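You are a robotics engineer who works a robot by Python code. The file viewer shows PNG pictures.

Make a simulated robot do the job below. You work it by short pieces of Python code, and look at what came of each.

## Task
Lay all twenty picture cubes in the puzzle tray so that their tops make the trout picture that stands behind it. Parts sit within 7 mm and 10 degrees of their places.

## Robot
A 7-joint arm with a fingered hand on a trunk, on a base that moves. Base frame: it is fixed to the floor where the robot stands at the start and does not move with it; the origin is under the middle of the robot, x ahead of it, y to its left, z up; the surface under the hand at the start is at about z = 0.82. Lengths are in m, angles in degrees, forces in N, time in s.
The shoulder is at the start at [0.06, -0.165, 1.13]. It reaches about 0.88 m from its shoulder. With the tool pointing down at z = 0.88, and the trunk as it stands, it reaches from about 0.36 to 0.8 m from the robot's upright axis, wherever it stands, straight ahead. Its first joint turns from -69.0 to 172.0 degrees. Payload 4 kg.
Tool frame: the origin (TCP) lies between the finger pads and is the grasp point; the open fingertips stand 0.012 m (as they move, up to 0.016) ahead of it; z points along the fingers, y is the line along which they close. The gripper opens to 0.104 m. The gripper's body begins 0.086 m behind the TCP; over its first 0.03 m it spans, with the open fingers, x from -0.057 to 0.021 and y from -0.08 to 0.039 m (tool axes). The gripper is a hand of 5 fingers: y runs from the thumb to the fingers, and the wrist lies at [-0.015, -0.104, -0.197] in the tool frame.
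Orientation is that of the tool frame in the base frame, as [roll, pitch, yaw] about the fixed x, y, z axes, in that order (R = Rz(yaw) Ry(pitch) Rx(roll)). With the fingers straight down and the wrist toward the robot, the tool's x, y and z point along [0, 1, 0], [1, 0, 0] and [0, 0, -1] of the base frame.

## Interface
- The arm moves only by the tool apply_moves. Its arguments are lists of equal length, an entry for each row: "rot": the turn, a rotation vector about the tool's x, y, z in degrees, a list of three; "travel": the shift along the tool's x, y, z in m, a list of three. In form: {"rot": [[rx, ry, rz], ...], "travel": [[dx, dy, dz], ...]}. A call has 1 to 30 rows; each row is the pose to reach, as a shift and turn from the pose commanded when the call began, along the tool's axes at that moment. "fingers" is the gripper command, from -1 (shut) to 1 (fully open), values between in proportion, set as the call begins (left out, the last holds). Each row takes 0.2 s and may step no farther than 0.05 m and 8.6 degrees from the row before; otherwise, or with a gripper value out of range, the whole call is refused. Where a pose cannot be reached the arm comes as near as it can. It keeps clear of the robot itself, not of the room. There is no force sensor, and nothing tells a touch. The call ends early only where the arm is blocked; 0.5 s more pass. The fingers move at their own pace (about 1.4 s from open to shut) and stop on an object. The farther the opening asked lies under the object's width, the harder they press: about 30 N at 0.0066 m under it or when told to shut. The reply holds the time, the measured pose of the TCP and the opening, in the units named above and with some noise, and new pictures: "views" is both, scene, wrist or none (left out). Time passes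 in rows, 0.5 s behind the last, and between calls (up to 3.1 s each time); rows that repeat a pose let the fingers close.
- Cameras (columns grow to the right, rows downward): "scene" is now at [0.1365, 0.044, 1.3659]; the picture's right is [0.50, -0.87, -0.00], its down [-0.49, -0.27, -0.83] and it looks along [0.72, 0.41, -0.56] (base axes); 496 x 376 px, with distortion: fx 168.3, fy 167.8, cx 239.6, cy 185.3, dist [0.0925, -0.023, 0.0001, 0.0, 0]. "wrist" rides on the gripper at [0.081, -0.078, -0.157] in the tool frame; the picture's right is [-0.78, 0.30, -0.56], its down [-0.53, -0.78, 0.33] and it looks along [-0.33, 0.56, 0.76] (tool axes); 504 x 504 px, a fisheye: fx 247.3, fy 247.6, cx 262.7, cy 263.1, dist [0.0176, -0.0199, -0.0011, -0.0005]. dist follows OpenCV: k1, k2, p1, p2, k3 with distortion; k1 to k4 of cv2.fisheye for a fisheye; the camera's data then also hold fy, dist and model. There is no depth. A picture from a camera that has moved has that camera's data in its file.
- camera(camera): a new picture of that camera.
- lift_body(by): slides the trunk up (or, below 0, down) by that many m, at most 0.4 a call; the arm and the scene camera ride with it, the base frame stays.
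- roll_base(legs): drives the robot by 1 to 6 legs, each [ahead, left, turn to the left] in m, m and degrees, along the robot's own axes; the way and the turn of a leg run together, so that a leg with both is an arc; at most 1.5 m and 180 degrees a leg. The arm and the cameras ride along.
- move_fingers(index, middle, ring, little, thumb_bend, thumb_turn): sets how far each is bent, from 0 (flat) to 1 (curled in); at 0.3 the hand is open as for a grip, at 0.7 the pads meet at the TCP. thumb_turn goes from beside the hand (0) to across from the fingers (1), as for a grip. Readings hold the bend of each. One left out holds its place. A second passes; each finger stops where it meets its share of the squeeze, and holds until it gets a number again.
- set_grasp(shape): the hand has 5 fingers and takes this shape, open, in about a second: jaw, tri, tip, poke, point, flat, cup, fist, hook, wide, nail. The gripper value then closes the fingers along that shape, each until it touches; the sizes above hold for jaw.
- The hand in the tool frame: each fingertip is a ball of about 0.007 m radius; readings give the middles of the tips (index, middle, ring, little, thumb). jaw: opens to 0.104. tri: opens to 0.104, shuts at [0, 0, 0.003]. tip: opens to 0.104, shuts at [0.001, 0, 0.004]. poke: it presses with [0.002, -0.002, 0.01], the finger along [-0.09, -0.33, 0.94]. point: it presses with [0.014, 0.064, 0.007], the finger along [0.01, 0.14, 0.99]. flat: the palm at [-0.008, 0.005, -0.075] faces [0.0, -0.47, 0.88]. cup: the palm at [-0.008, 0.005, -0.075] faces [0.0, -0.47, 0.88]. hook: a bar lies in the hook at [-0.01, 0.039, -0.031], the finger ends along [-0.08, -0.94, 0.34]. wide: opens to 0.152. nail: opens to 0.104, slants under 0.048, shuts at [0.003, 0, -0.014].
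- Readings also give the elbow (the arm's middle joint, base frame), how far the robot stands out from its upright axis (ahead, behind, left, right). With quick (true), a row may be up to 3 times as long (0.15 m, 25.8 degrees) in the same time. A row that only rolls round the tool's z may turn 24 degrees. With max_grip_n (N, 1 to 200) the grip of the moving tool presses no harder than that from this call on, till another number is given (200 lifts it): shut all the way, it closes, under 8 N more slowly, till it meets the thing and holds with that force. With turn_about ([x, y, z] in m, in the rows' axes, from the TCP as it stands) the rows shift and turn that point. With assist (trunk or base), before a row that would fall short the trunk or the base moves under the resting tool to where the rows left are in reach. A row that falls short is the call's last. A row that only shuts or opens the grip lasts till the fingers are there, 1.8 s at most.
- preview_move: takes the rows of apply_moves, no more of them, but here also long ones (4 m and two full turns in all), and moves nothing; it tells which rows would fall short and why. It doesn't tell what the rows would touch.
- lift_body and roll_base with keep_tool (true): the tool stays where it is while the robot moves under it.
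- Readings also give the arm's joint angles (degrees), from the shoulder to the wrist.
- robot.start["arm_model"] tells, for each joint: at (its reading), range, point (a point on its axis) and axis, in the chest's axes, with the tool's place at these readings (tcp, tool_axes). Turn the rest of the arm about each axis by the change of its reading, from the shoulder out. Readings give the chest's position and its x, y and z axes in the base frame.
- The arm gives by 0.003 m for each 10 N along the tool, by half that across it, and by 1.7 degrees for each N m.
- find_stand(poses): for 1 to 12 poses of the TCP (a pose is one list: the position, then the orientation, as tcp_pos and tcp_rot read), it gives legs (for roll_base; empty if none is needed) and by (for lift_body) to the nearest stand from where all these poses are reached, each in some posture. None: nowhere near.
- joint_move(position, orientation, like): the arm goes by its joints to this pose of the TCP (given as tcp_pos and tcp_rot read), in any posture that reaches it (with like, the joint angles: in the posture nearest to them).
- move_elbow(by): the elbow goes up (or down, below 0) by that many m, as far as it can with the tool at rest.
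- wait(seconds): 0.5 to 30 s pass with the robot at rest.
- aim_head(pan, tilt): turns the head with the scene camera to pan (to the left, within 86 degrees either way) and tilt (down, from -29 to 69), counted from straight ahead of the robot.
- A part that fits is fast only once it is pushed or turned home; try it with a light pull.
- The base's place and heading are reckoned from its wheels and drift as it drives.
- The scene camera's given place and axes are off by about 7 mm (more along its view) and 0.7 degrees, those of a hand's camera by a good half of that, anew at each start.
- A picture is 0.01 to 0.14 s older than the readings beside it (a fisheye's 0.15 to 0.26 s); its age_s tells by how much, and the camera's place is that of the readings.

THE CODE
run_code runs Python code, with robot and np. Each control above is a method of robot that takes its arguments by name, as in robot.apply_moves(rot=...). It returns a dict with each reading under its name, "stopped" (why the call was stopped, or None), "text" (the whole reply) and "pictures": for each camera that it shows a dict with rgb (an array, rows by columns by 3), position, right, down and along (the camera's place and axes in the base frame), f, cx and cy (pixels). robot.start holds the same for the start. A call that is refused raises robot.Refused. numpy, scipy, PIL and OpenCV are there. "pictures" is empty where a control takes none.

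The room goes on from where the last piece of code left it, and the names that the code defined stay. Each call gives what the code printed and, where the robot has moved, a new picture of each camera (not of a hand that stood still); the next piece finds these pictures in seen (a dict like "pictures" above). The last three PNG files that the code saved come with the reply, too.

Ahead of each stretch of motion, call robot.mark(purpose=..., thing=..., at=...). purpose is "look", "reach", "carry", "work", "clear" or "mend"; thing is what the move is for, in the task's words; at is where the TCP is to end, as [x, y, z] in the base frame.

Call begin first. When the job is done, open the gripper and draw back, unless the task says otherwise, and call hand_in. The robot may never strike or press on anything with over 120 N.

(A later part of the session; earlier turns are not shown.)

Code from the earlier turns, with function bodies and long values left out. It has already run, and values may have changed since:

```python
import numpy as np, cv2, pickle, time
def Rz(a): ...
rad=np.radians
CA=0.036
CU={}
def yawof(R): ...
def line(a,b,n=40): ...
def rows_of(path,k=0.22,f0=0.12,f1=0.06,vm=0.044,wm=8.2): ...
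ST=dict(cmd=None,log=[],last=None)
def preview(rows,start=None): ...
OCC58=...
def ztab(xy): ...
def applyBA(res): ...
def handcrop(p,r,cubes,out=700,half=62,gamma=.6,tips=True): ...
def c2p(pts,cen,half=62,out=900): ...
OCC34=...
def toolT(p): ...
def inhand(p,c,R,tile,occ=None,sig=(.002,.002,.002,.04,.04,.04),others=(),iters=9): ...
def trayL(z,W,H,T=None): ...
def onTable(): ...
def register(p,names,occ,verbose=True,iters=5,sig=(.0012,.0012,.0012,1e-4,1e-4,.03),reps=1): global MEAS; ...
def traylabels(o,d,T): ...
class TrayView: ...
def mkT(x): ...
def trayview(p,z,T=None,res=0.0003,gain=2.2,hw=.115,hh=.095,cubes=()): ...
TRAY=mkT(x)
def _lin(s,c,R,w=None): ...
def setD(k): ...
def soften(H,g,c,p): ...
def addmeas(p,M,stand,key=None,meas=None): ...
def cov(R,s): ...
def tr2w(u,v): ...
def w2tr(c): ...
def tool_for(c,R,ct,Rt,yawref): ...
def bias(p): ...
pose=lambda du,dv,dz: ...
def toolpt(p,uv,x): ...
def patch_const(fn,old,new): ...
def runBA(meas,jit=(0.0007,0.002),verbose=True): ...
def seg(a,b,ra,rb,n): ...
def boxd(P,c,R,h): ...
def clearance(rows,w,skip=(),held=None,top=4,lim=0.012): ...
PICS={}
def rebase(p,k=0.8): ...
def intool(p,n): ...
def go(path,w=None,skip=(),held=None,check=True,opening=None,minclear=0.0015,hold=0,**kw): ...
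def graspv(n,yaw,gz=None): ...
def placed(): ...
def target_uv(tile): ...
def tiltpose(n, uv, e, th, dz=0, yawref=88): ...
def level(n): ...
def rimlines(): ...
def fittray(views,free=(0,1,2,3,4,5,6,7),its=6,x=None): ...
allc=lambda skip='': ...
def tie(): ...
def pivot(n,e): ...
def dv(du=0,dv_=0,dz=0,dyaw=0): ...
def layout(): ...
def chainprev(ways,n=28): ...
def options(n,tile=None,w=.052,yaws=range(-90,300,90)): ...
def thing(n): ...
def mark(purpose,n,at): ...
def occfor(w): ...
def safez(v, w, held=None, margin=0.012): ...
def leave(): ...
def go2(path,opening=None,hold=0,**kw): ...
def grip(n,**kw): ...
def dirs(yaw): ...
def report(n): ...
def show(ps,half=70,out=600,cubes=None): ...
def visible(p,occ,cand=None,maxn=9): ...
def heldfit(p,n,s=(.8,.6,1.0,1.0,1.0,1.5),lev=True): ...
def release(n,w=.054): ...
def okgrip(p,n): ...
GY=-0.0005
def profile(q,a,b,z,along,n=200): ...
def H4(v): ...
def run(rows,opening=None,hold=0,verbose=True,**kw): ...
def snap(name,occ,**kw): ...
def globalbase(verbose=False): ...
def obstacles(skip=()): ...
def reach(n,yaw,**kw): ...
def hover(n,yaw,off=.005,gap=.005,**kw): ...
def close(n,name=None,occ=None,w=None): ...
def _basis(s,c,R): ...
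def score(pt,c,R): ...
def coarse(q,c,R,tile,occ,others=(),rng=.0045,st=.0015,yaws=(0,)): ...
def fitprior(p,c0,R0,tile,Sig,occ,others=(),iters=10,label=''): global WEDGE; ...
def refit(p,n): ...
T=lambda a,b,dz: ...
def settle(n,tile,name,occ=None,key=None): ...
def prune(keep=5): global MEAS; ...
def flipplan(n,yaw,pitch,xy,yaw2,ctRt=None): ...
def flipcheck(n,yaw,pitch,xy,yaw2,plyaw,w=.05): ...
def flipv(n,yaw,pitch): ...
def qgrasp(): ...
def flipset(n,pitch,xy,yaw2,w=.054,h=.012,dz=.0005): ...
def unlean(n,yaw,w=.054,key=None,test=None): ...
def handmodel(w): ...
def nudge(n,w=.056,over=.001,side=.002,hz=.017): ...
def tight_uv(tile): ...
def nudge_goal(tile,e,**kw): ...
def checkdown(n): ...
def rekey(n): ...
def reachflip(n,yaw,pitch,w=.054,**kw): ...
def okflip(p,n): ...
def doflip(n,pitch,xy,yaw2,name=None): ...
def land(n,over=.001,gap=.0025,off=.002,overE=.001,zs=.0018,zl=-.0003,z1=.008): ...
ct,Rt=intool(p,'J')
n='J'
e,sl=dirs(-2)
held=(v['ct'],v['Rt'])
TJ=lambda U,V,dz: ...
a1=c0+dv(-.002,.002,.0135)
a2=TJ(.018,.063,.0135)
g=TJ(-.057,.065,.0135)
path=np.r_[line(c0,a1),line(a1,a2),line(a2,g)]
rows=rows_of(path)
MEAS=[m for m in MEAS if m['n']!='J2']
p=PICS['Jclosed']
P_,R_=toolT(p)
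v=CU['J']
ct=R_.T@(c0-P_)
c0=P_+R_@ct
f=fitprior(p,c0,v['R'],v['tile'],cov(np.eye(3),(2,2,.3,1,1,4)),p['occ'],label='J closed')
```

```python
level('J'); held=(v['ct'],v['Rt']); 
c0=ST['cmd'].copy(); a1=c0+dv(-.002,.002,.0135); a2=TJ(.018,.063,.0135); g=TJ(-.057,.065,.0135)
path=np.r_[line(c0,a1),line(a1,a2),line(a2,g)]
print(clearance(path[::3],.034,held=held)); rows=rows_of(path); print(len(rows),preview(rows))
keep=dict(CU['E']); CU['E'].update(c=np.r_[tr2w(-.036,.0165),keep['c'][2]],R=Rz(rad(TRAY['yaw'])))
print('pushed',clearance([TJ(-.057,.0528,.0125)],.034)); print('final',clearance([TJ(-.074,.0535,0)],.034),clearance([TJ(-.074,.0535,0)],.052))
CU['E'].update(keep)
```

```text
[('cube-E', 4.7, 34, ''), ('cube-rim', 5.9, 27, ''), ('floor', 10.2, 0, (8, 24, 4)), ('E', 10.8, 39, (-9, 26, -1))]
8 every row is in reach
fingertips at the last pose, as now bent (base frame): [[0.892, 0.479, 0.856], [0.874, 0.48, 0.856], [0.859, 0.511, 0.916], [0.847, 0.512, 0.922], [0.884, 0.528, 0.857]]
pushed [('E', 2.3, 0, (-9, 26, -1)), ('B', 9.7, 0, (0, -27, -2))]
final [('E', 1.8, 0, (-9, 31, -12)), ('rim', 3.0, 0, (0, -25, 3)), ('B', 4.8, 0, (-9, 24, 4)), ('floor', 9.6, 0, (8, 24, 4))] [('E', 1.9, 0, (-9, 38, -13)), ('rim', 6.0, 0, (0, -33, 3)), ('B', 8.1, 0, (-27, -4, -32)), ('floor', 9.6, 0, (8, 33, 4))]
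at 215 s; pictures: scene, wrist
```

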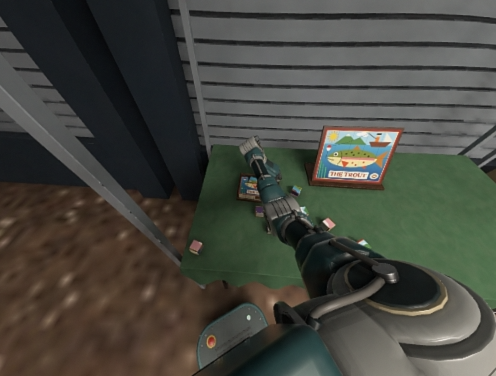

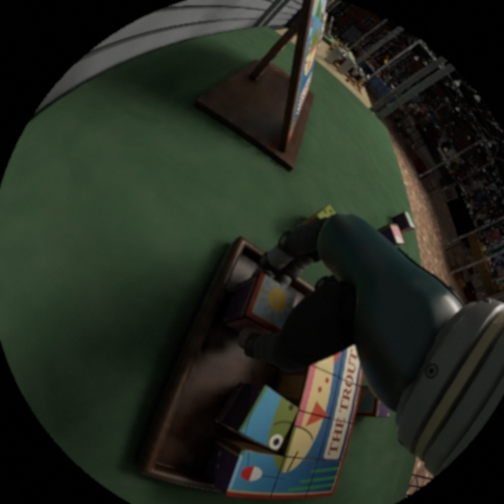

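```python
from scipy.ndimage import gaussian_filter1d
def poly(pts,sm=6,n=40):
    P=np.concatenate([line(a,b,n) for a,b in zip(pts[:-1],pts[1:])]); 
    E_=np.r_[2*P[0]-P[30:0:-1],P,2*P[-1]-P[-2:-32:-1]]
    return gaussian_filter1d(E_,sm,axis=0)[30:-30]
a1=c0+dv(-.002,.002,.0145); a2=TJ(.016,.066,.0145); g=TJ(-.057,.0655,.0135)
path=poly([c0,a1,a2,g]); print(clearance(path[::3],.034,held=held))
mark('mend','J',g); r=go2(path,k=.12)
p=snap('Jhov2',OCC34,verbose=False); tie(); f=heldfit(p,'J',s=(.8,.6,1.0,1.5,1.5,1.5)); rebase(p,1.0); report('J'); layout(); print(list(p['M'])); show([p],out=900,half=90)
```

```text
[('cube-E', 6.0, 34, ''), ('cube-rim', 6.1, 39, ''), ('floor', 10.2, 0, (8, 24, 4)), ('E', 11.4, 39, (-9, 26, -1))]
t217.8 n10 err [-1.  -2.2  0.5] [ 0.3  0.2 -0.2] w 0.0331 q [ 58   7  -3  23 -27 -98 116] el [0.58 0.48 1.13]
   bias [ 0.1 -0.3 -0.1  0.3  0.2 -0.2]
J [0.8851 0.5031 0.8566] tool mm [-0.   0.7  2.9] free turn [1.2 0.5 0.2] rms 3.9 depth 3.1
   flat place - target mm [17.4 12.7 13. ]
   B  0.6  0.8 -0.6 | E  6.9  4.0 -13.9 |                  |                  |                 
   M  0.4  1.0 -0.4 | C  0.6  0.5 -0.1 | Q  0.9  0.5 -0.1 | A  1.3 -0.2 -0.3 |                 
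   D -0.0 -0.0 -0.3 | I  0.4 -0.0 -0.1 | F  0.5 -0.3 -0.0 | S  0.4 -0.2 -0.1 | R  0.5 -0.6  0.0
['L']
at 218 s; pictures: scene, wrist, a.png
```

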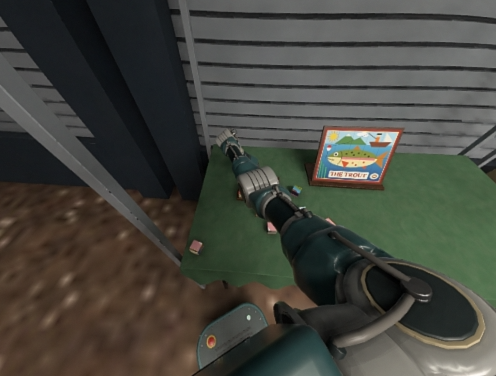

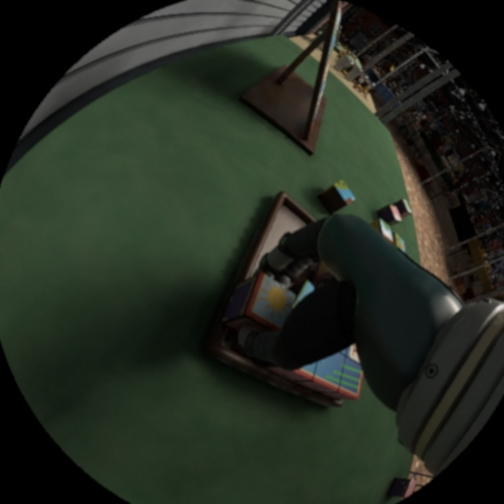

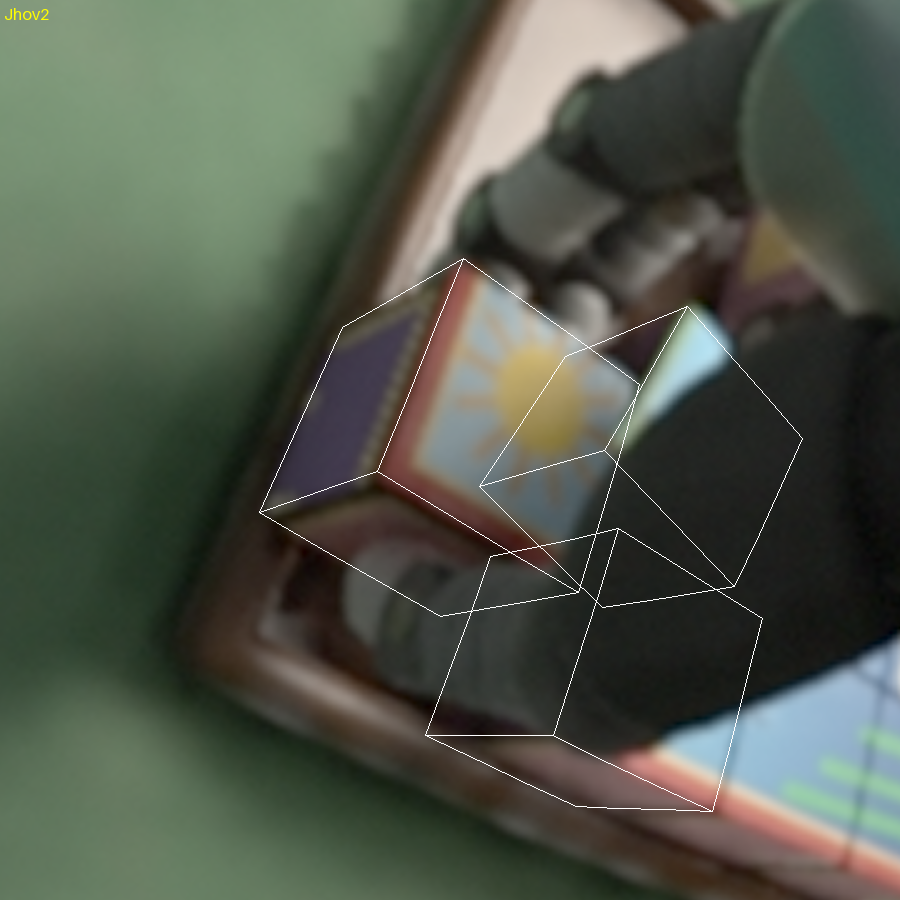

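```python
g=TJ(-.0595,.0515,.0125); c0=ST['cmd'].copy()
mark('mend','E',g); r=run(rows_of(line(c0,g),k=.03,f0=.06,f1=.03))
p=snap('Jpush',OCC34,verbose=False,skip='E'); tie(); f=heldfit(p,'J',s=(.8,.6,1.0,1.5,1.5,1.5)); report('J'); print(list(p['M']))
Eh=(np.r_[tr2w(-.036,.0165),CU['E']['c'][2]],Rz(rad(TRAY['yaw'])))
handcrop(p,p['r'],[(f['c'],f['R']),Eh]+[(CU[n]['c'],CU[n]['R']) for n in 'BMD'],out=1100,half=120,tips=False).save('a.png')
handcrop(p,p['r'],[],out=1100,half=120,tips=False).save('b.png')
```

```text
t219.3 n5 err [-1.1 -0.2  0.9] [-0.1 -0.3  0.1] w 0.0323 q [  52    6   -3   34  -27 -103  115] el [0.57 0.47 1.1 ]
   bias [-0.7 -0.8 -0.1 -0.2 -0.2  0.1]
J [0.8709 0.5056 0.8558] tool mm [0.5 1.  3. ] free turn [1.9 0.7 0.7] rms 4.2 depth 1.1
   flat place - target mm [15.7 -1.5 12.4]
['D', 'L']
at 219 s; pictures: scene, wrist, a.png, b.png
```

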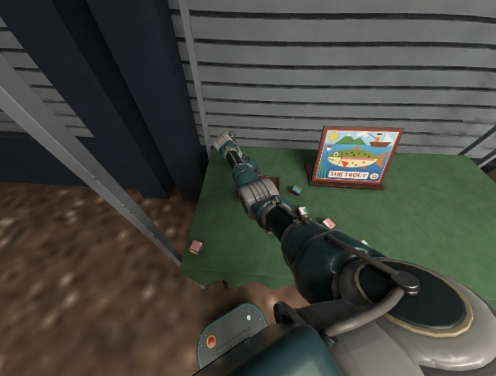

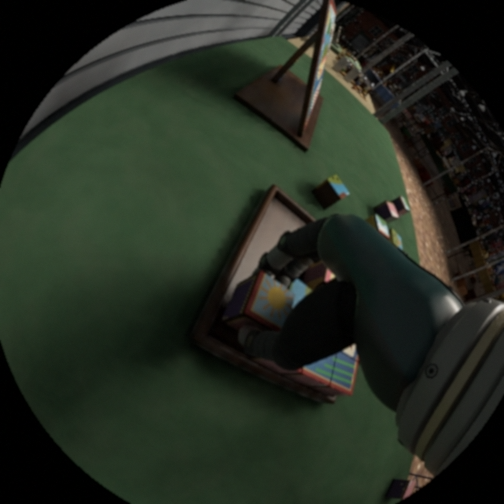

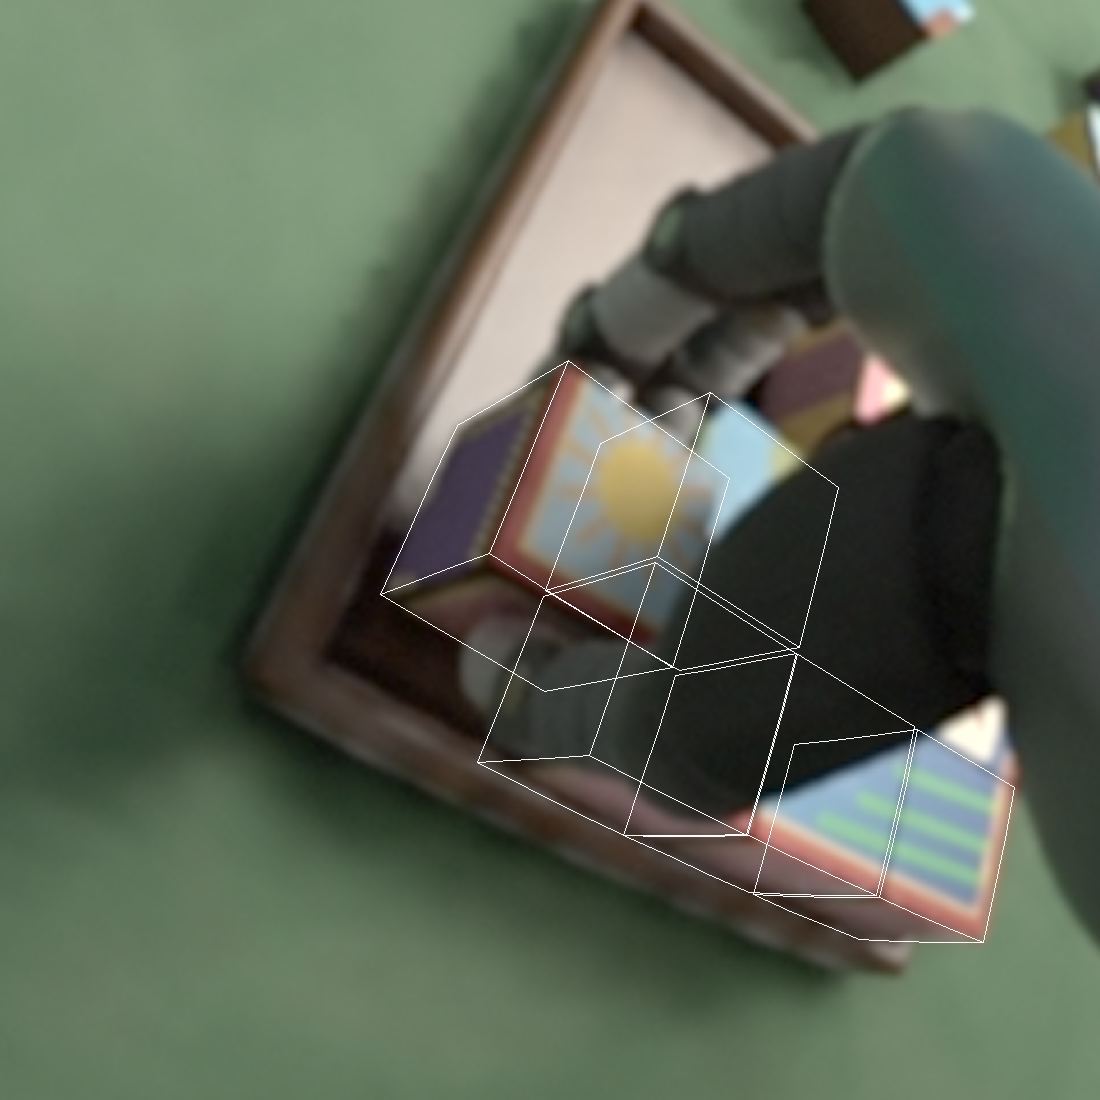

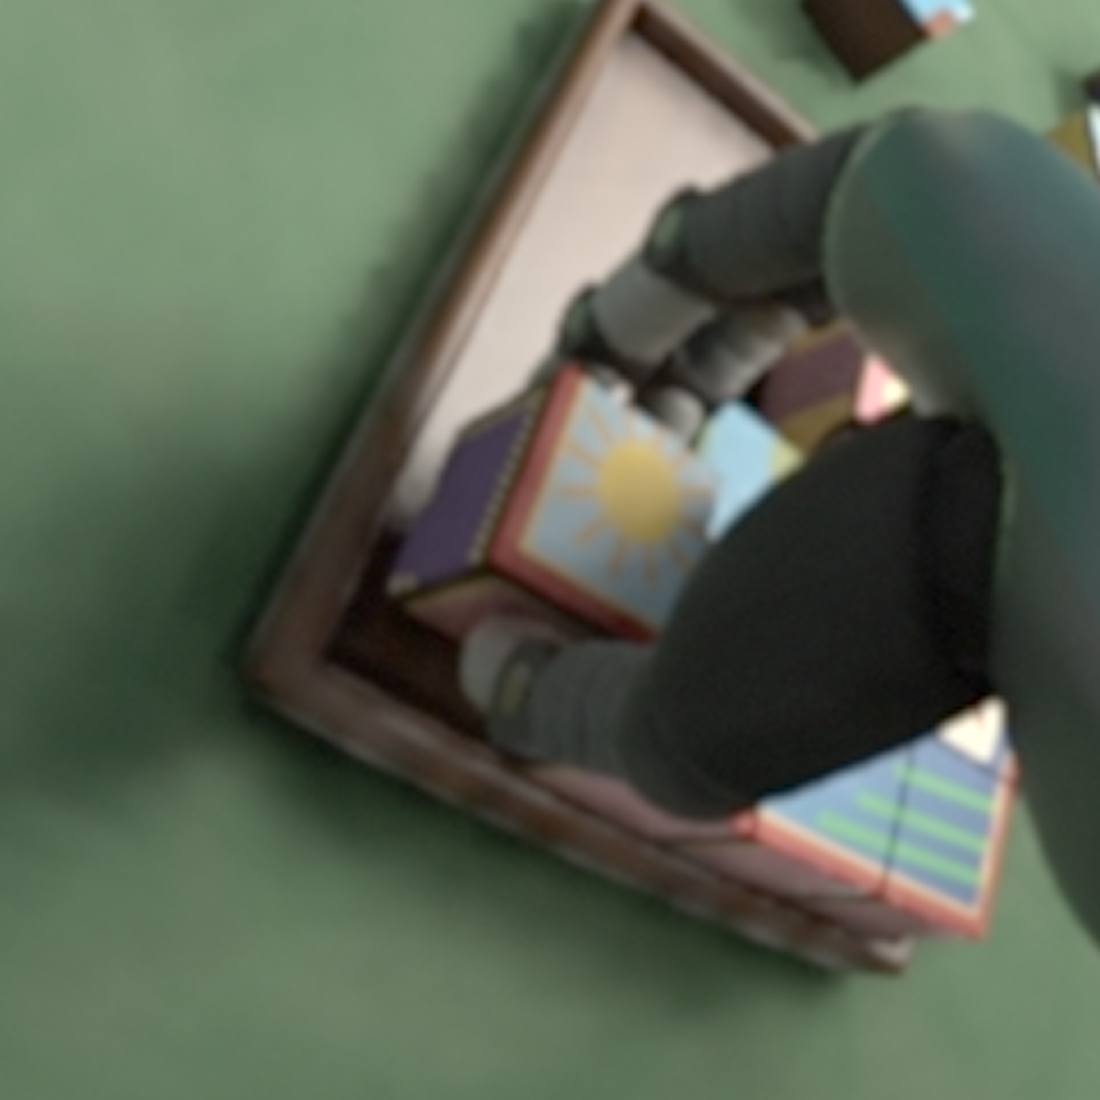

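```python
rekey('E'); CU['E'].update(c=Eh[0],R=Eh[1]); rebase(p,1.0); c0=ST['cmd'].copy()
Vn=w2tr(CU['J']['c'])[1]; print(Vn)
a1=TJ(-.068,Vn+.0008,.0105); a2=TJ(-.071,Vn+.0008,.0035); a3=TJ(-.0748,Vn+.0008,.0018); a4=TJ(-.0748,Vn+.0008,-.0003)
for a in (a1,a2,a3,a4): a[3:]=c0[3:]
print(np.round((a1-c0)*1e3,1),np.round((a4-c0)*1e3,1))
mark('carry','J',a4); r=run(np.r_[rows_of(np.r_[line(c0,a1),line(a1,a2)],k=.04,f0=.08,f1=.06),[a3,a4]])
p=snap('Jdown2',OCC34,verbose=False,skip='E'); tie(); f=heldfit(p,'J',s=(1.5,1,1.5,1,1,1.5)); report('J'); print(list(p['M'])); rebase(p,.8)
handcrop(p,p['r'],[(f['c'],f['R'])]+[(CU[n]['c'],CU[n]['R']) for n in 'EBMD'],out=1100,half=120,tips=False).save('a.png')
```

```text
0.05129745415425083
[ 1.2  9.6 -1.8  0.   0.   0. ] [  1.5  16.4 -12.6   0.    0.    0. ]
t221.3 n7 err [-0.4 -0.2  2.7] [ 0.  -0.1 -0.1] w 0.0324 q [ 58   5  -3  22 -28 -97 119] el [0.58 0.49 1.13]
   bias [-0.2  0.5  2.1 -0.2  0.  -0.1]
J [0.8723 0.5217 0.8461] tool mm [0.7 1.8 2.3] free turn [2.3 1.  0.7] rms 4.0 depth 0.1
   flat place - target mm [-0.4 -1.   2.7]
['L', 'N']
at 221 s; pictures: scene, wrist, a.png
```

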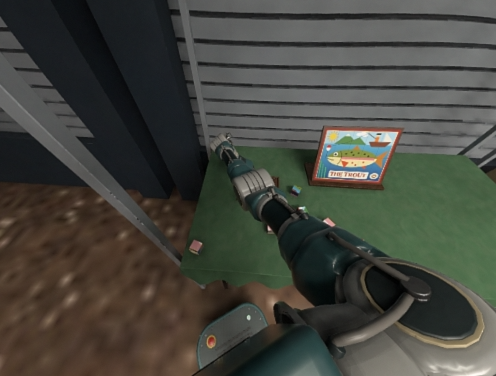

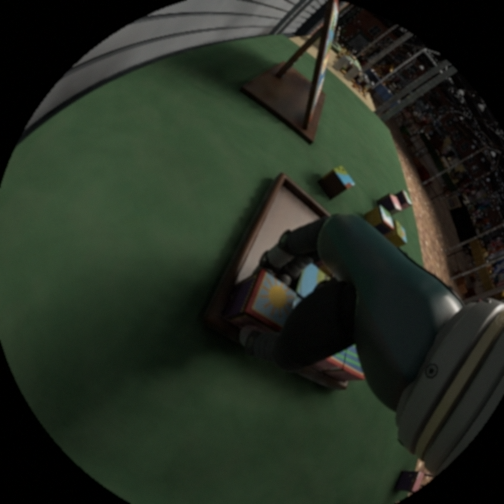

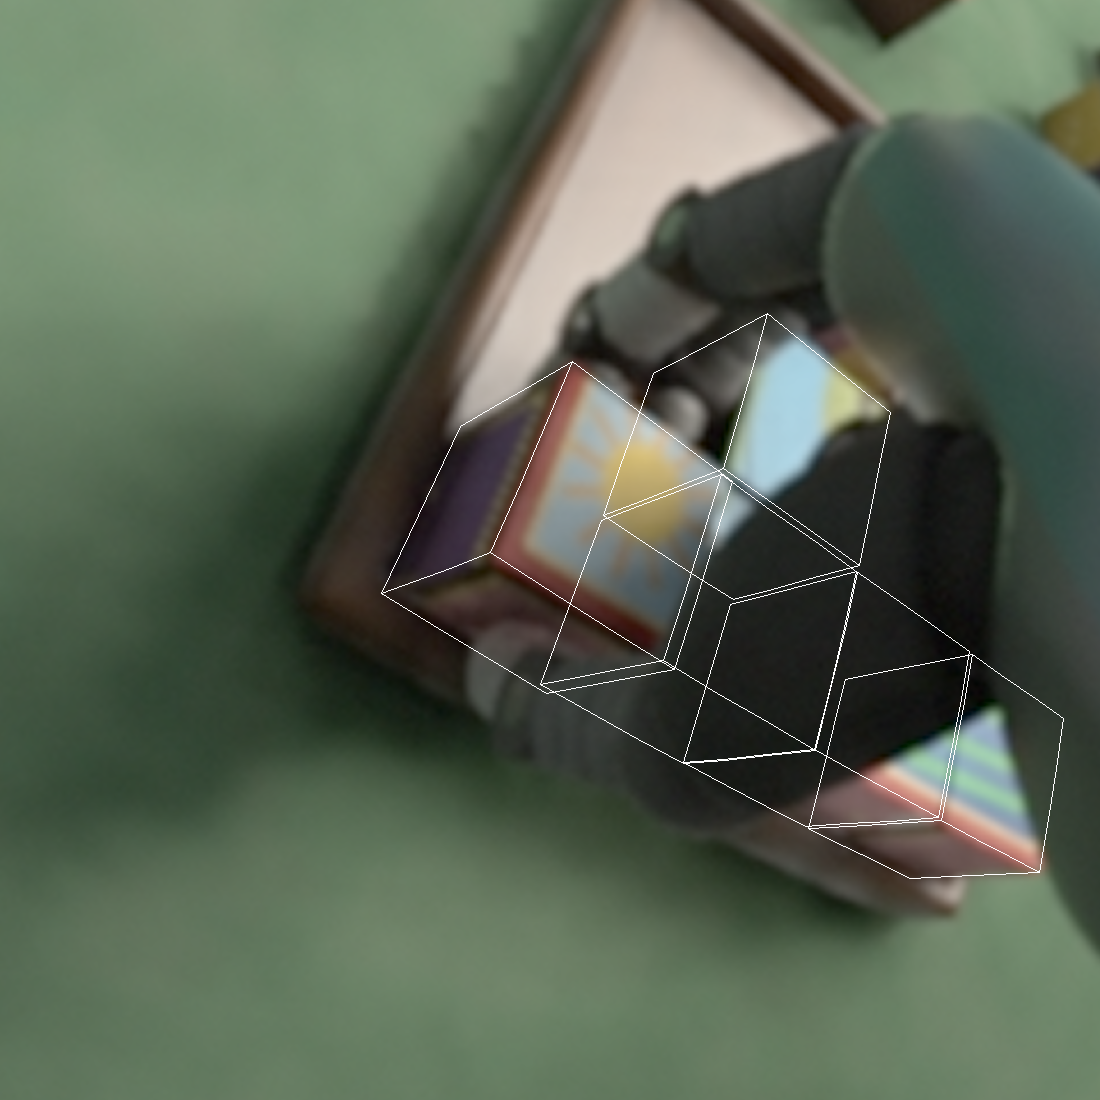

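```python
g=ST['cmd']+dv(0,.0006,-.002); r=run([g])
v=CU['J']; mark('clear','J',g); r=run([g],opening=.052); ST['w']=.052; ST['back']=np.array([0,.0055])
p=settle('J',(0,0),'Jset'); rebase(p,.6)
handcrop(p,p['r'],[(CU[n]['c'],CU[n]['R']) for n in 'JEBMD'],out=1100,half=120,tips=False).save('a.png')
options('O'); options('K') if False else None
```

```text
t222.0 n1 err [-0.6 -2.3  3.5] [ 0.3 -0.1 -0. ] w 0.0337 q [ 59   5  -3  19 -28 -96 120] el [0.58 0.49 1.13]
t223.5 n1 err [-0.8  0.2 -1.2] [ 0.2 -0.1  0.2] w 0.053 q [ 58   4  -3  19 -28 -96 120] el [0.58 0.49 1.13]
   bias [ 0.5  1.7 -1.3  0.1 -0.   0.1] rms 3.3 vis 0.75 seen LNJ
   J  0.4  1.8 -1.0 |                  |                  |                  |                 
   B  0.6  0.8 -0.6 | E  2.0  0.5  0.0 |                  |                  |                 
   M  0.4  1.0 -0.4 | C  0.6  0.5 -0.1 | Q  0.9  0.5 -0.1 | A  1.3 -0.2 -0.3 |                 
   D -0.0 -0.0 -0.3 | I  0.4 -0.0 -0.1 | F  0.5 -0.3 -0.0 | S  0.3 -0.2 -0.1 | R  0.5 -0.6  0.0
O pick 184 place -2 tilt 28 [] | every row is in reach
O pick 274 place 88 tilt 28 [('N', -7.7, 0, (0, -37, -8))] | every row is in reach
O pick 4 place 178 tilt 28 [] | every row is in reach
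O pick 94 place 268 tilt 28 [('N', -9.7, 0, (9, 34, -1))] | would fall short: row 25, 26, 27, 28 (row 25: joint 6 at its end (1 is at the shoulder); short by 0.018 m and 12.0 degrees; no clear posture reaches the last pose from here; it does with the base 0.2 m ahead and 0.0 to the left and the trunk moved by -0.15; wi
at 224 s; pictures: scene, wrist, a.png
```

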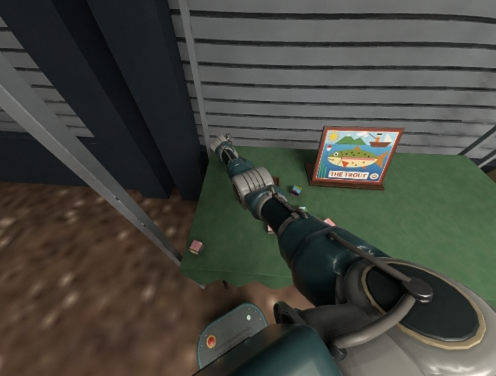

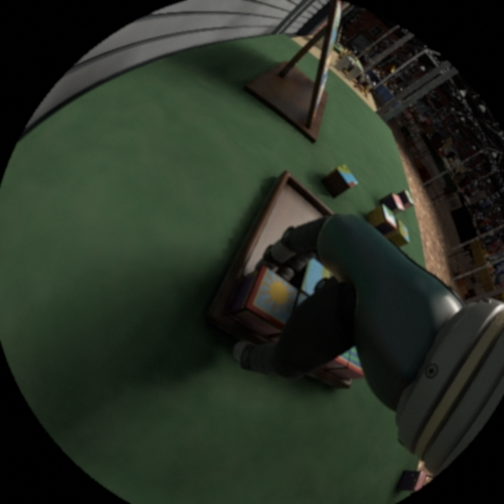

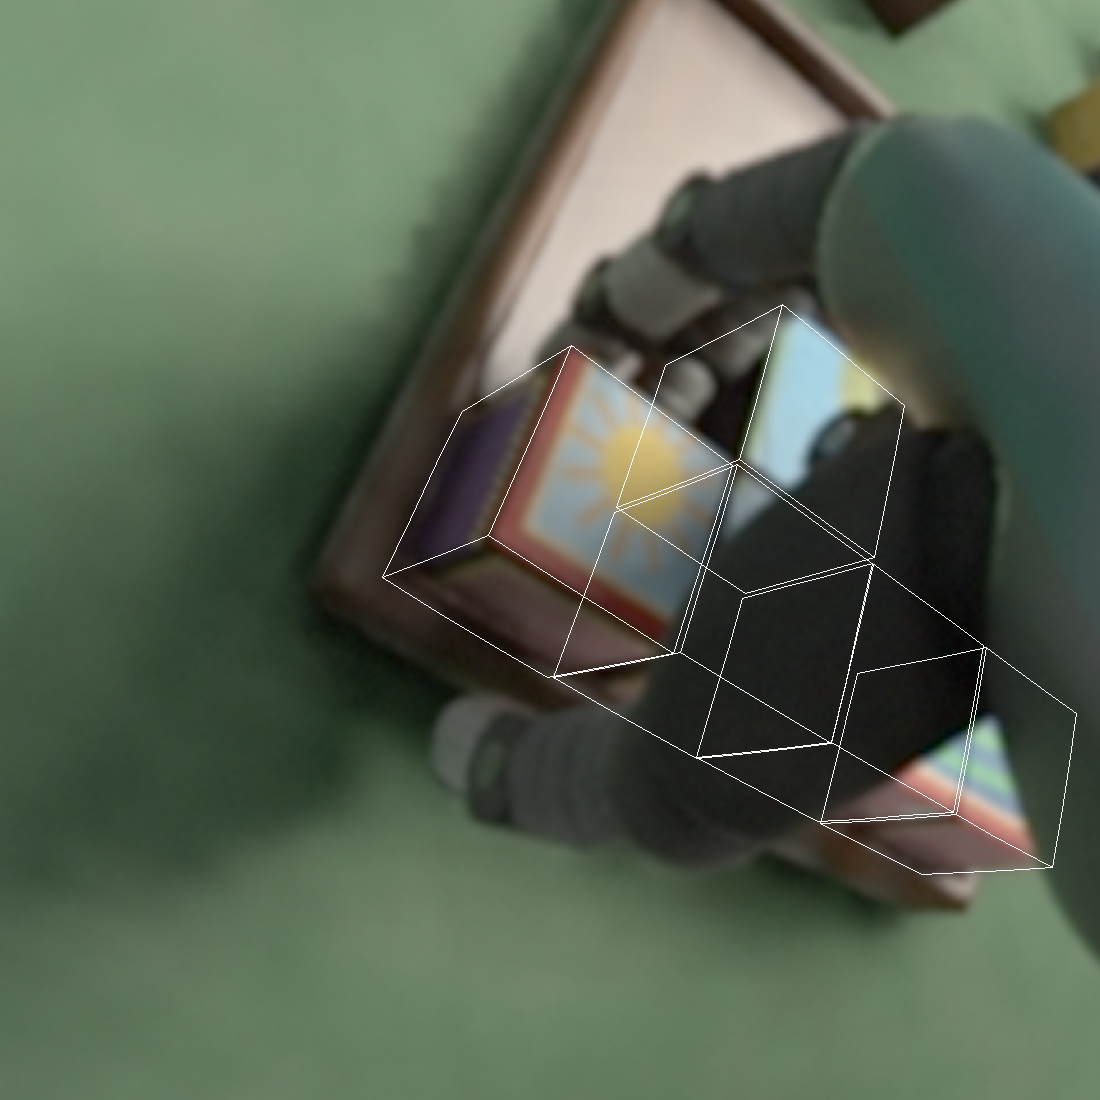

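```python
options('T'); print(thing('T'))
p1=reach('T',32); print(okgrip(p1,'T')); show([p1],out=700,half=80)
```

```text
T pick 32 place -2 tilt 28 [] | every row is in reach
T pick 122 place 88 tilt 28 [] | every row is in reach
T pick 212 place 178 tilt 28 [] | every row is in reach
T pick -58 place 268 tilt 28 [] | would fall short: row 26, 27, 28 (row 26: the arm is stretched; short by 0.032 m and 20.0 degrees; no clear posture reaches the last pose from here; it does with the base 0.3 m ahead and 0.0 to the left; with assist the robot looks for a place from which the r
picture cube snowy hill (row 1, column 2)
clear [('J', 6.3, 0, (8, 34, 4)), ('E', 7.3, 0, (-9, 36, -7)), ('T', 9.2, 55, (0, -34, 3)), ('rim', 10.1, 0, (8, 34, 4))]
t228.8 n20 err [-0.7 -0.6 -1.1] [ 0.1 -0.1 -0.2] w 0.0518 q [-37  12  51 117   5 -75  54] el [0.19 0.2  1.02]
   bias [ 1.1 -0.5 -2.   0.1  0.  -0.2]
T in tool [-0.4 -1.4  8.5] yaw -0.3 seen T
True
at 229 s; pictures: scene, wrist, a.png
```

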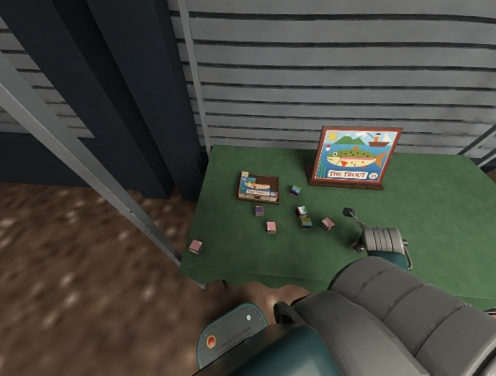

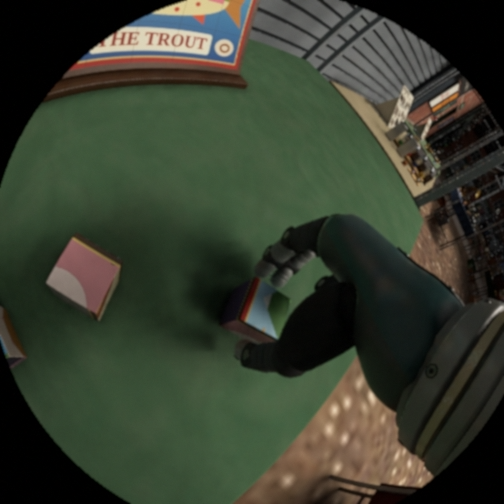

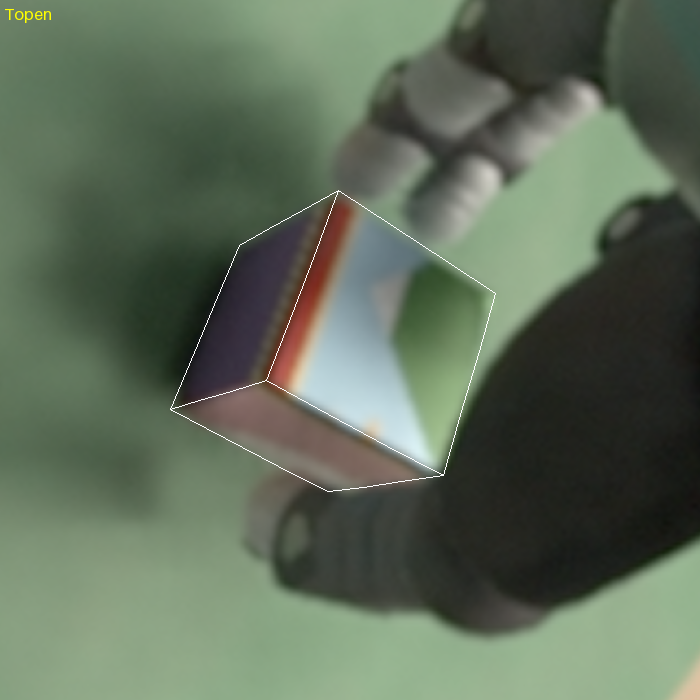

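```python
def touch(n,gap=.003,off=-.0007,dz=.0115,skip=''):
    v=CU[n]; e,sl,th,yaw=v['e'],v['sl'],v['th'],v['yaw']; uv=target_uv(v['tile']); ex=tight_uv(v['tile'])-uv
    g=tiltpose(n,uv-e*gap-sl*(off-ex@sl),e,th,dz=dz,yawref=yaw)
    r=run(rows_of(line(ST['cmd'],g),k=.05,f0=.08,f1=.04))
    p=snap(n+'touch',OCC34,verbose=False,skip=skip); tie(); heldfit(p,n,s=(1.5,1,1.5,1,1,1.5)); report(n); print('   seen',''.join(p['M'])); rebase(p,1.0); return p
p2=grip('T'); p3=hover('T',-2,dz=.0145); print(list(p3['M'])); layout(); show([p2,p3],out=700,half=90)
```

```text
t230.1 n1 err [-0.8 -0.8  0.9] [-0.  -0.1 -0.1] w 0.034 q [-37  12  51 117   5 -75  54] el [0.19 0.2  1.02]
   bias [ 1.   0.3 -0.4  0.  -0.  -0. ]
T closed [0.5707 0.067  0.837 ] tool mm [-0.6 -0.1  8.5] free turn [-0.6  2.9 -0.8] rms 3.1 depth -1.5
   tips [[8.2, 22.6, 4.4], [-9.7, 21.7, 2.9], [0.3, -23.5, 2.0]]
clear [('cube-E', 5.0, 54, ''), ('cube-rim', 8.9, 59, ''), ('cube-J', 9.0, 59, ''), ('cube-B', 10.1, 59, '')]
t235.2 n19 err [-1.8 -0.1  0.9] [0.  0.1 0.3] w 0.0312 q [  43    6   28   59  -24 -101   94] el [0.54 0.45 1.06]
   bias [-0.2  0.9 -0.8 -0.1  0.1  0.2]
T [0.875  0.4712 0.8629] tool mm [-0.9 -0.9  9.6] free turn [-0.2  0.3  0.3] rms 3.3 depth 1.5
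   flat place - target mm [ 2.8  4.3 13. ]
['J', 'B', 'M', 'L', 'N', 'O']
   J  0.6  2.2 -0.7 |                  |                  |                  |                 
   B  0.5  0.7 -0.6 | E  2.0  0.5  0.0 |                  |                  |                 
   M  0.3  1.1 -0.3 | C  0.6  0.4 -0.1 | Q  0.8  0.5 -0.1 | A  1.2 -0.2 -0.3 |                 
   D -0.0 -0.0 -0.3 | I  0.4 -0.0 -0.1 | F  0.5 -0.2 -0.0 | S  0.3 -0.2 -0.1 | R  0.5 -0.6  0.0
at 235 s; pictures: scene, wrist, a.png
```

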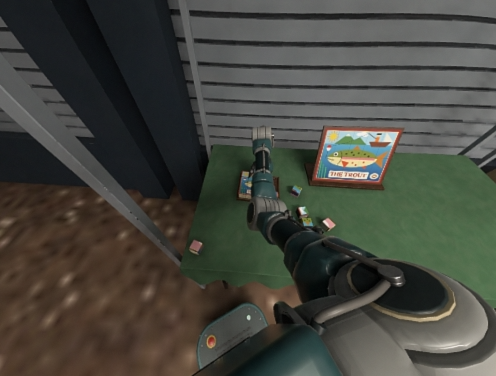

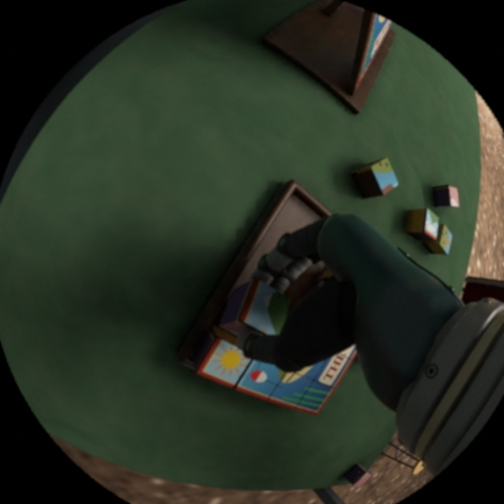

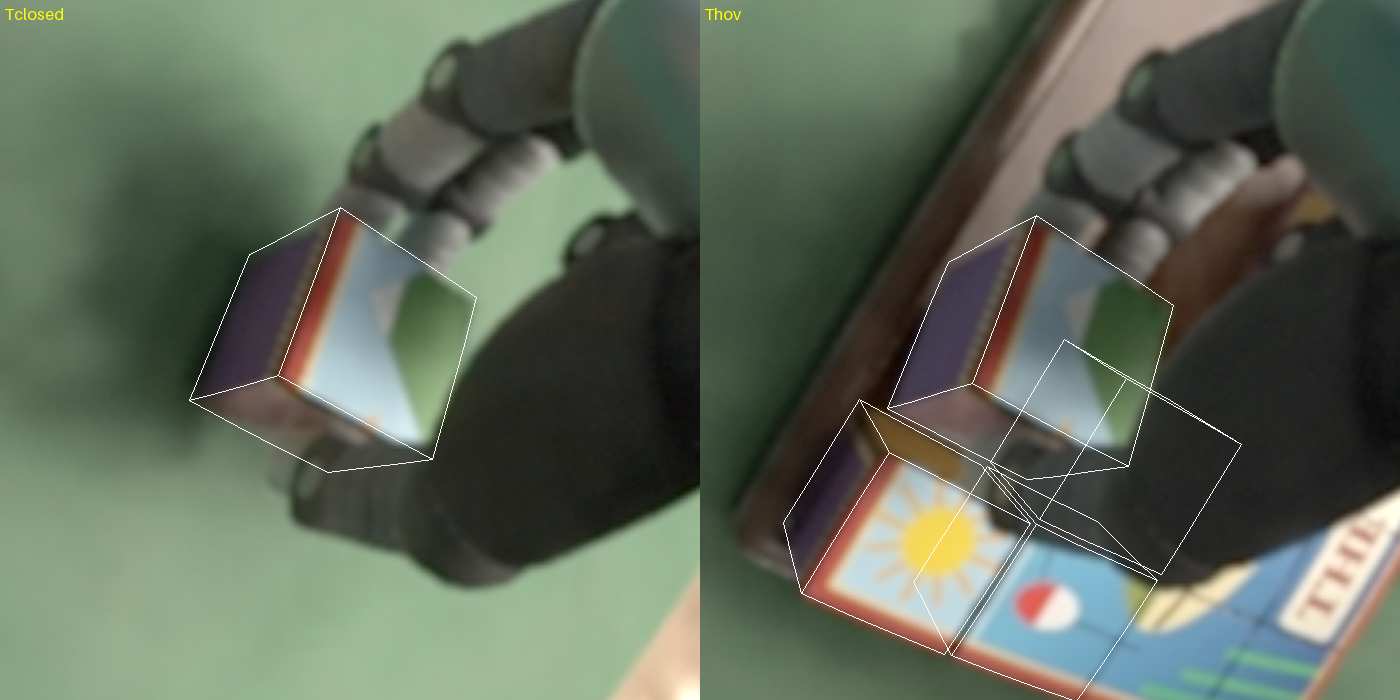

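```python
pt_=touch('T'); v=CU['T']; d_=pivot('T',v['e'])[:2]-tight_uv(v['tile']); print(d_*1e3)
assert -d_@v['sl']<.0012 and np.abs(pt_['fit']['dev']).max()<5
p4=land('T',off=.0002,over=.0003,z1=.0095); print(checkdown('T')); show([pt_,p4],out=700,half=90)
```

```text
t236.1 n2 err [-1.8  0.3  1.2] [0.  0.2 0.1] w 0.0312 q [  42    5   28   61  -24 -102   93] el [0.53 0.45 1.06]
   bias [ 0.1 -0.1 -0.  -0.   0.2  0. ]
T [0.8698 0.4713 0.8609] tool mm [-1.1 -0.9 10.1] free turn [-0.6  0.5  0. ] rms 3.5 depth 2.2
   flat place - target mm [ 2.9 -0.9 10.9]
   seen JBMLNO
[ 3.287  -0.8895]
t238.3 n6 err [-0.2 -1.1  1.6] [ 0.1 -0.2 -0.6] w 0.0312 q [  42    5   29   59  -24 -100   94] el [0.53 0.45 1.06]
   bias [ 0.4 -0.1  0.2  0.1 -0.2 -0.6]
T [0.8709 0.4718 0.85  ] tool mm [-1.  -1.1 10.2] free turn [-0.2  0.9  0.1] rms 3.4 depth -0.5
   flat place - target mm [ 2.4  0.2 -0.1]
True
at 238 s; pictures: scene, wrist, a.png
```

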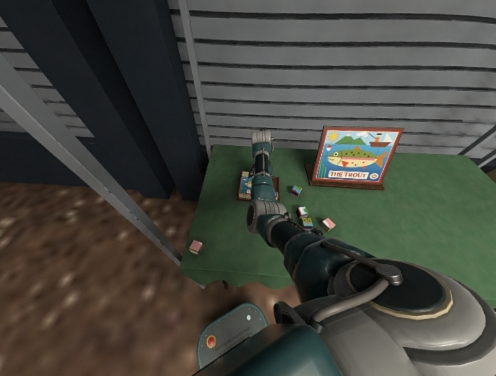

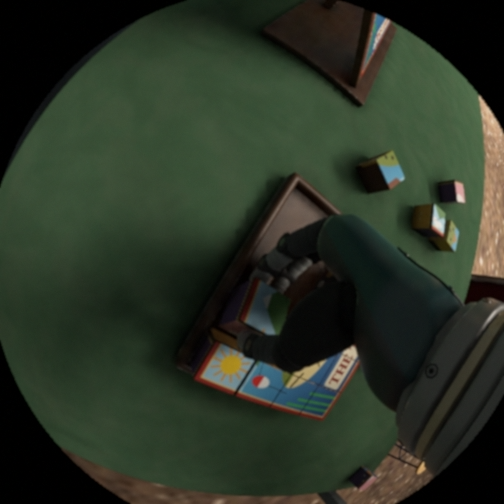

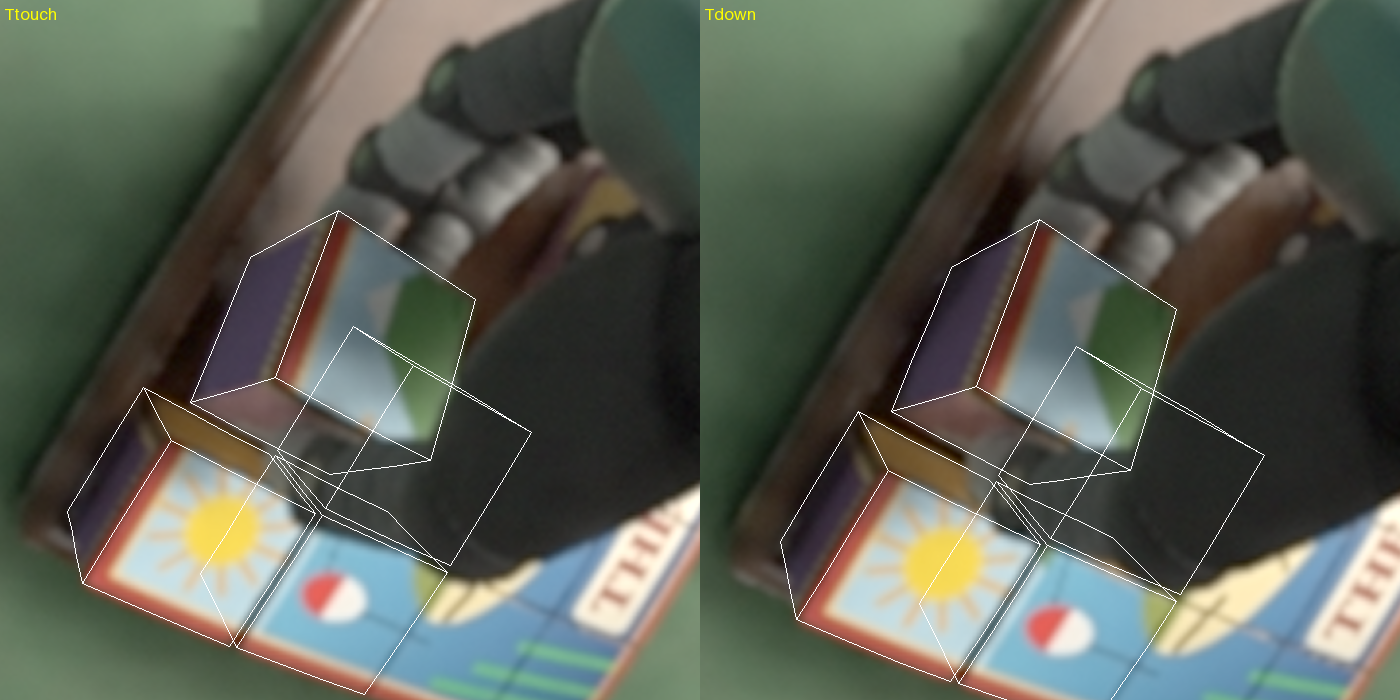

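```python
p5=nudge('T',over=.0015); show([p5],out=800,half=100); options('O')
```

```text
nudge [ 3.1 24.6  4.3] [('E', 5.7, 13, (-9, 35, 4)), ('J', 5.9, 0, (0, -35, 3)), ('rim', 6.2, 0, (8, 35, 4)), ('floor', 7.4, 0, (8, 35, 4))]
t241.4 n8 err [-1.9 -2.1  1.6] [ 0.  -0.  -0.1] w 0.0566 q [  44    4   28   57  -25 -100   96] el [0.54 0.46 1.06]
   bias [ 0.1 -1.   1.4  0.  -0.  -0. ] rms 3.1 vis 0.87 seen JLNOT
   J  0.4  2.2 -0.6 | T  0.9  2.3 -2.5 |                  |                  |                 
   B  0.4  0.6 -0.5 | E  2.1  0.5  0.0 |                  |                  |                 
   M  0.2  1.0 -0.4 | C  0.5  0.4 -0.1 | Q  0.8  0.5 -0.1 | A  1.1 -0.2 -0.3 |                 
   D -0.0 -0.0 -0.3 | I  0.3 -0.0 -0.1 | F  0.4 -0.2 -0.0 | S  0.3 -0.2 -0.1 | R  0.5 -0.6  0.0
O pick 184 place -2 tilt 28 [] | every row is in reach
O pick 274 place 88 tilt 28 [('N', -7.7, 0, (0, -37, -8))] | every row is in reach
O pick 4 place 178 tilt 28 [] | every row is in reach
O pick 94 place 268 tilt 28 [('N', -9.7, 0, (9, 34, -1))] | would fall short: row 25, 26, 27, 28 (row 25: joint 4, 6 at its end (1 is at the shoulder); short by 0.018 m and 15.0 degrees; no clear posture reaches the last pose from here; it does with the base 0.2 m ahead and 0.0 to the left and the trunk moved by -0.15;
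at 241 s; pictures: scene, wrist, a.png
```

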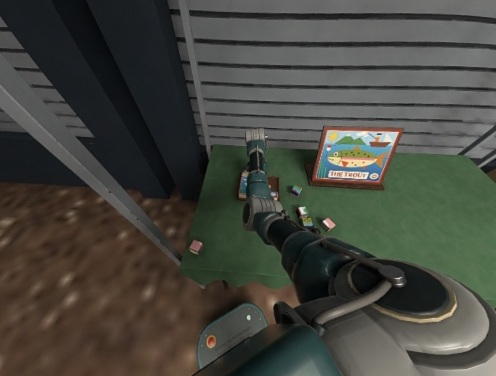

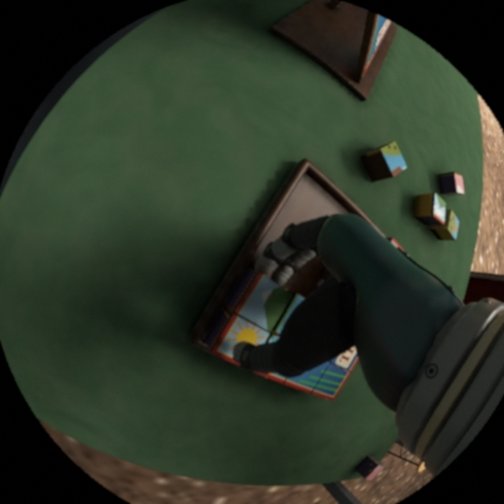

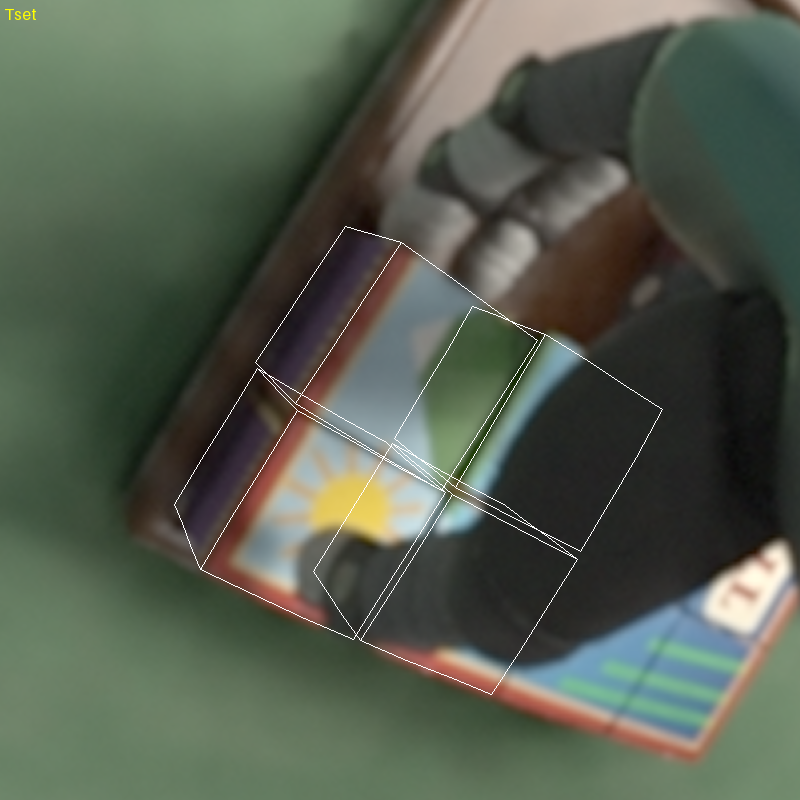

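```python
p1=reach('O',4); print(okgrip(p1,'O')); show([p1],out=700,half=80)
```

```text
clear [('T', 2.4, 0, (8, 35, 4)), ('E', 9.0, 0, (-9, 35, 4)), ('O', 10.1, 55, (0, -35, 3))]
t244.7 n15 err [-1.1  0.5  0.2] [ 0.2  0.  -0.1] w 0.0567 q [  -2   -1   31  113  -37 -104   74] el [0.31 0.36 0.95]
   bias [0.5 1.1 2.5 0.1 0.  0. ]
O in tool [-0.6  0.5 13.1] yaw 0.2 seen NOLH
True
at 245 s; pictures: scene, wrist, a.png
```

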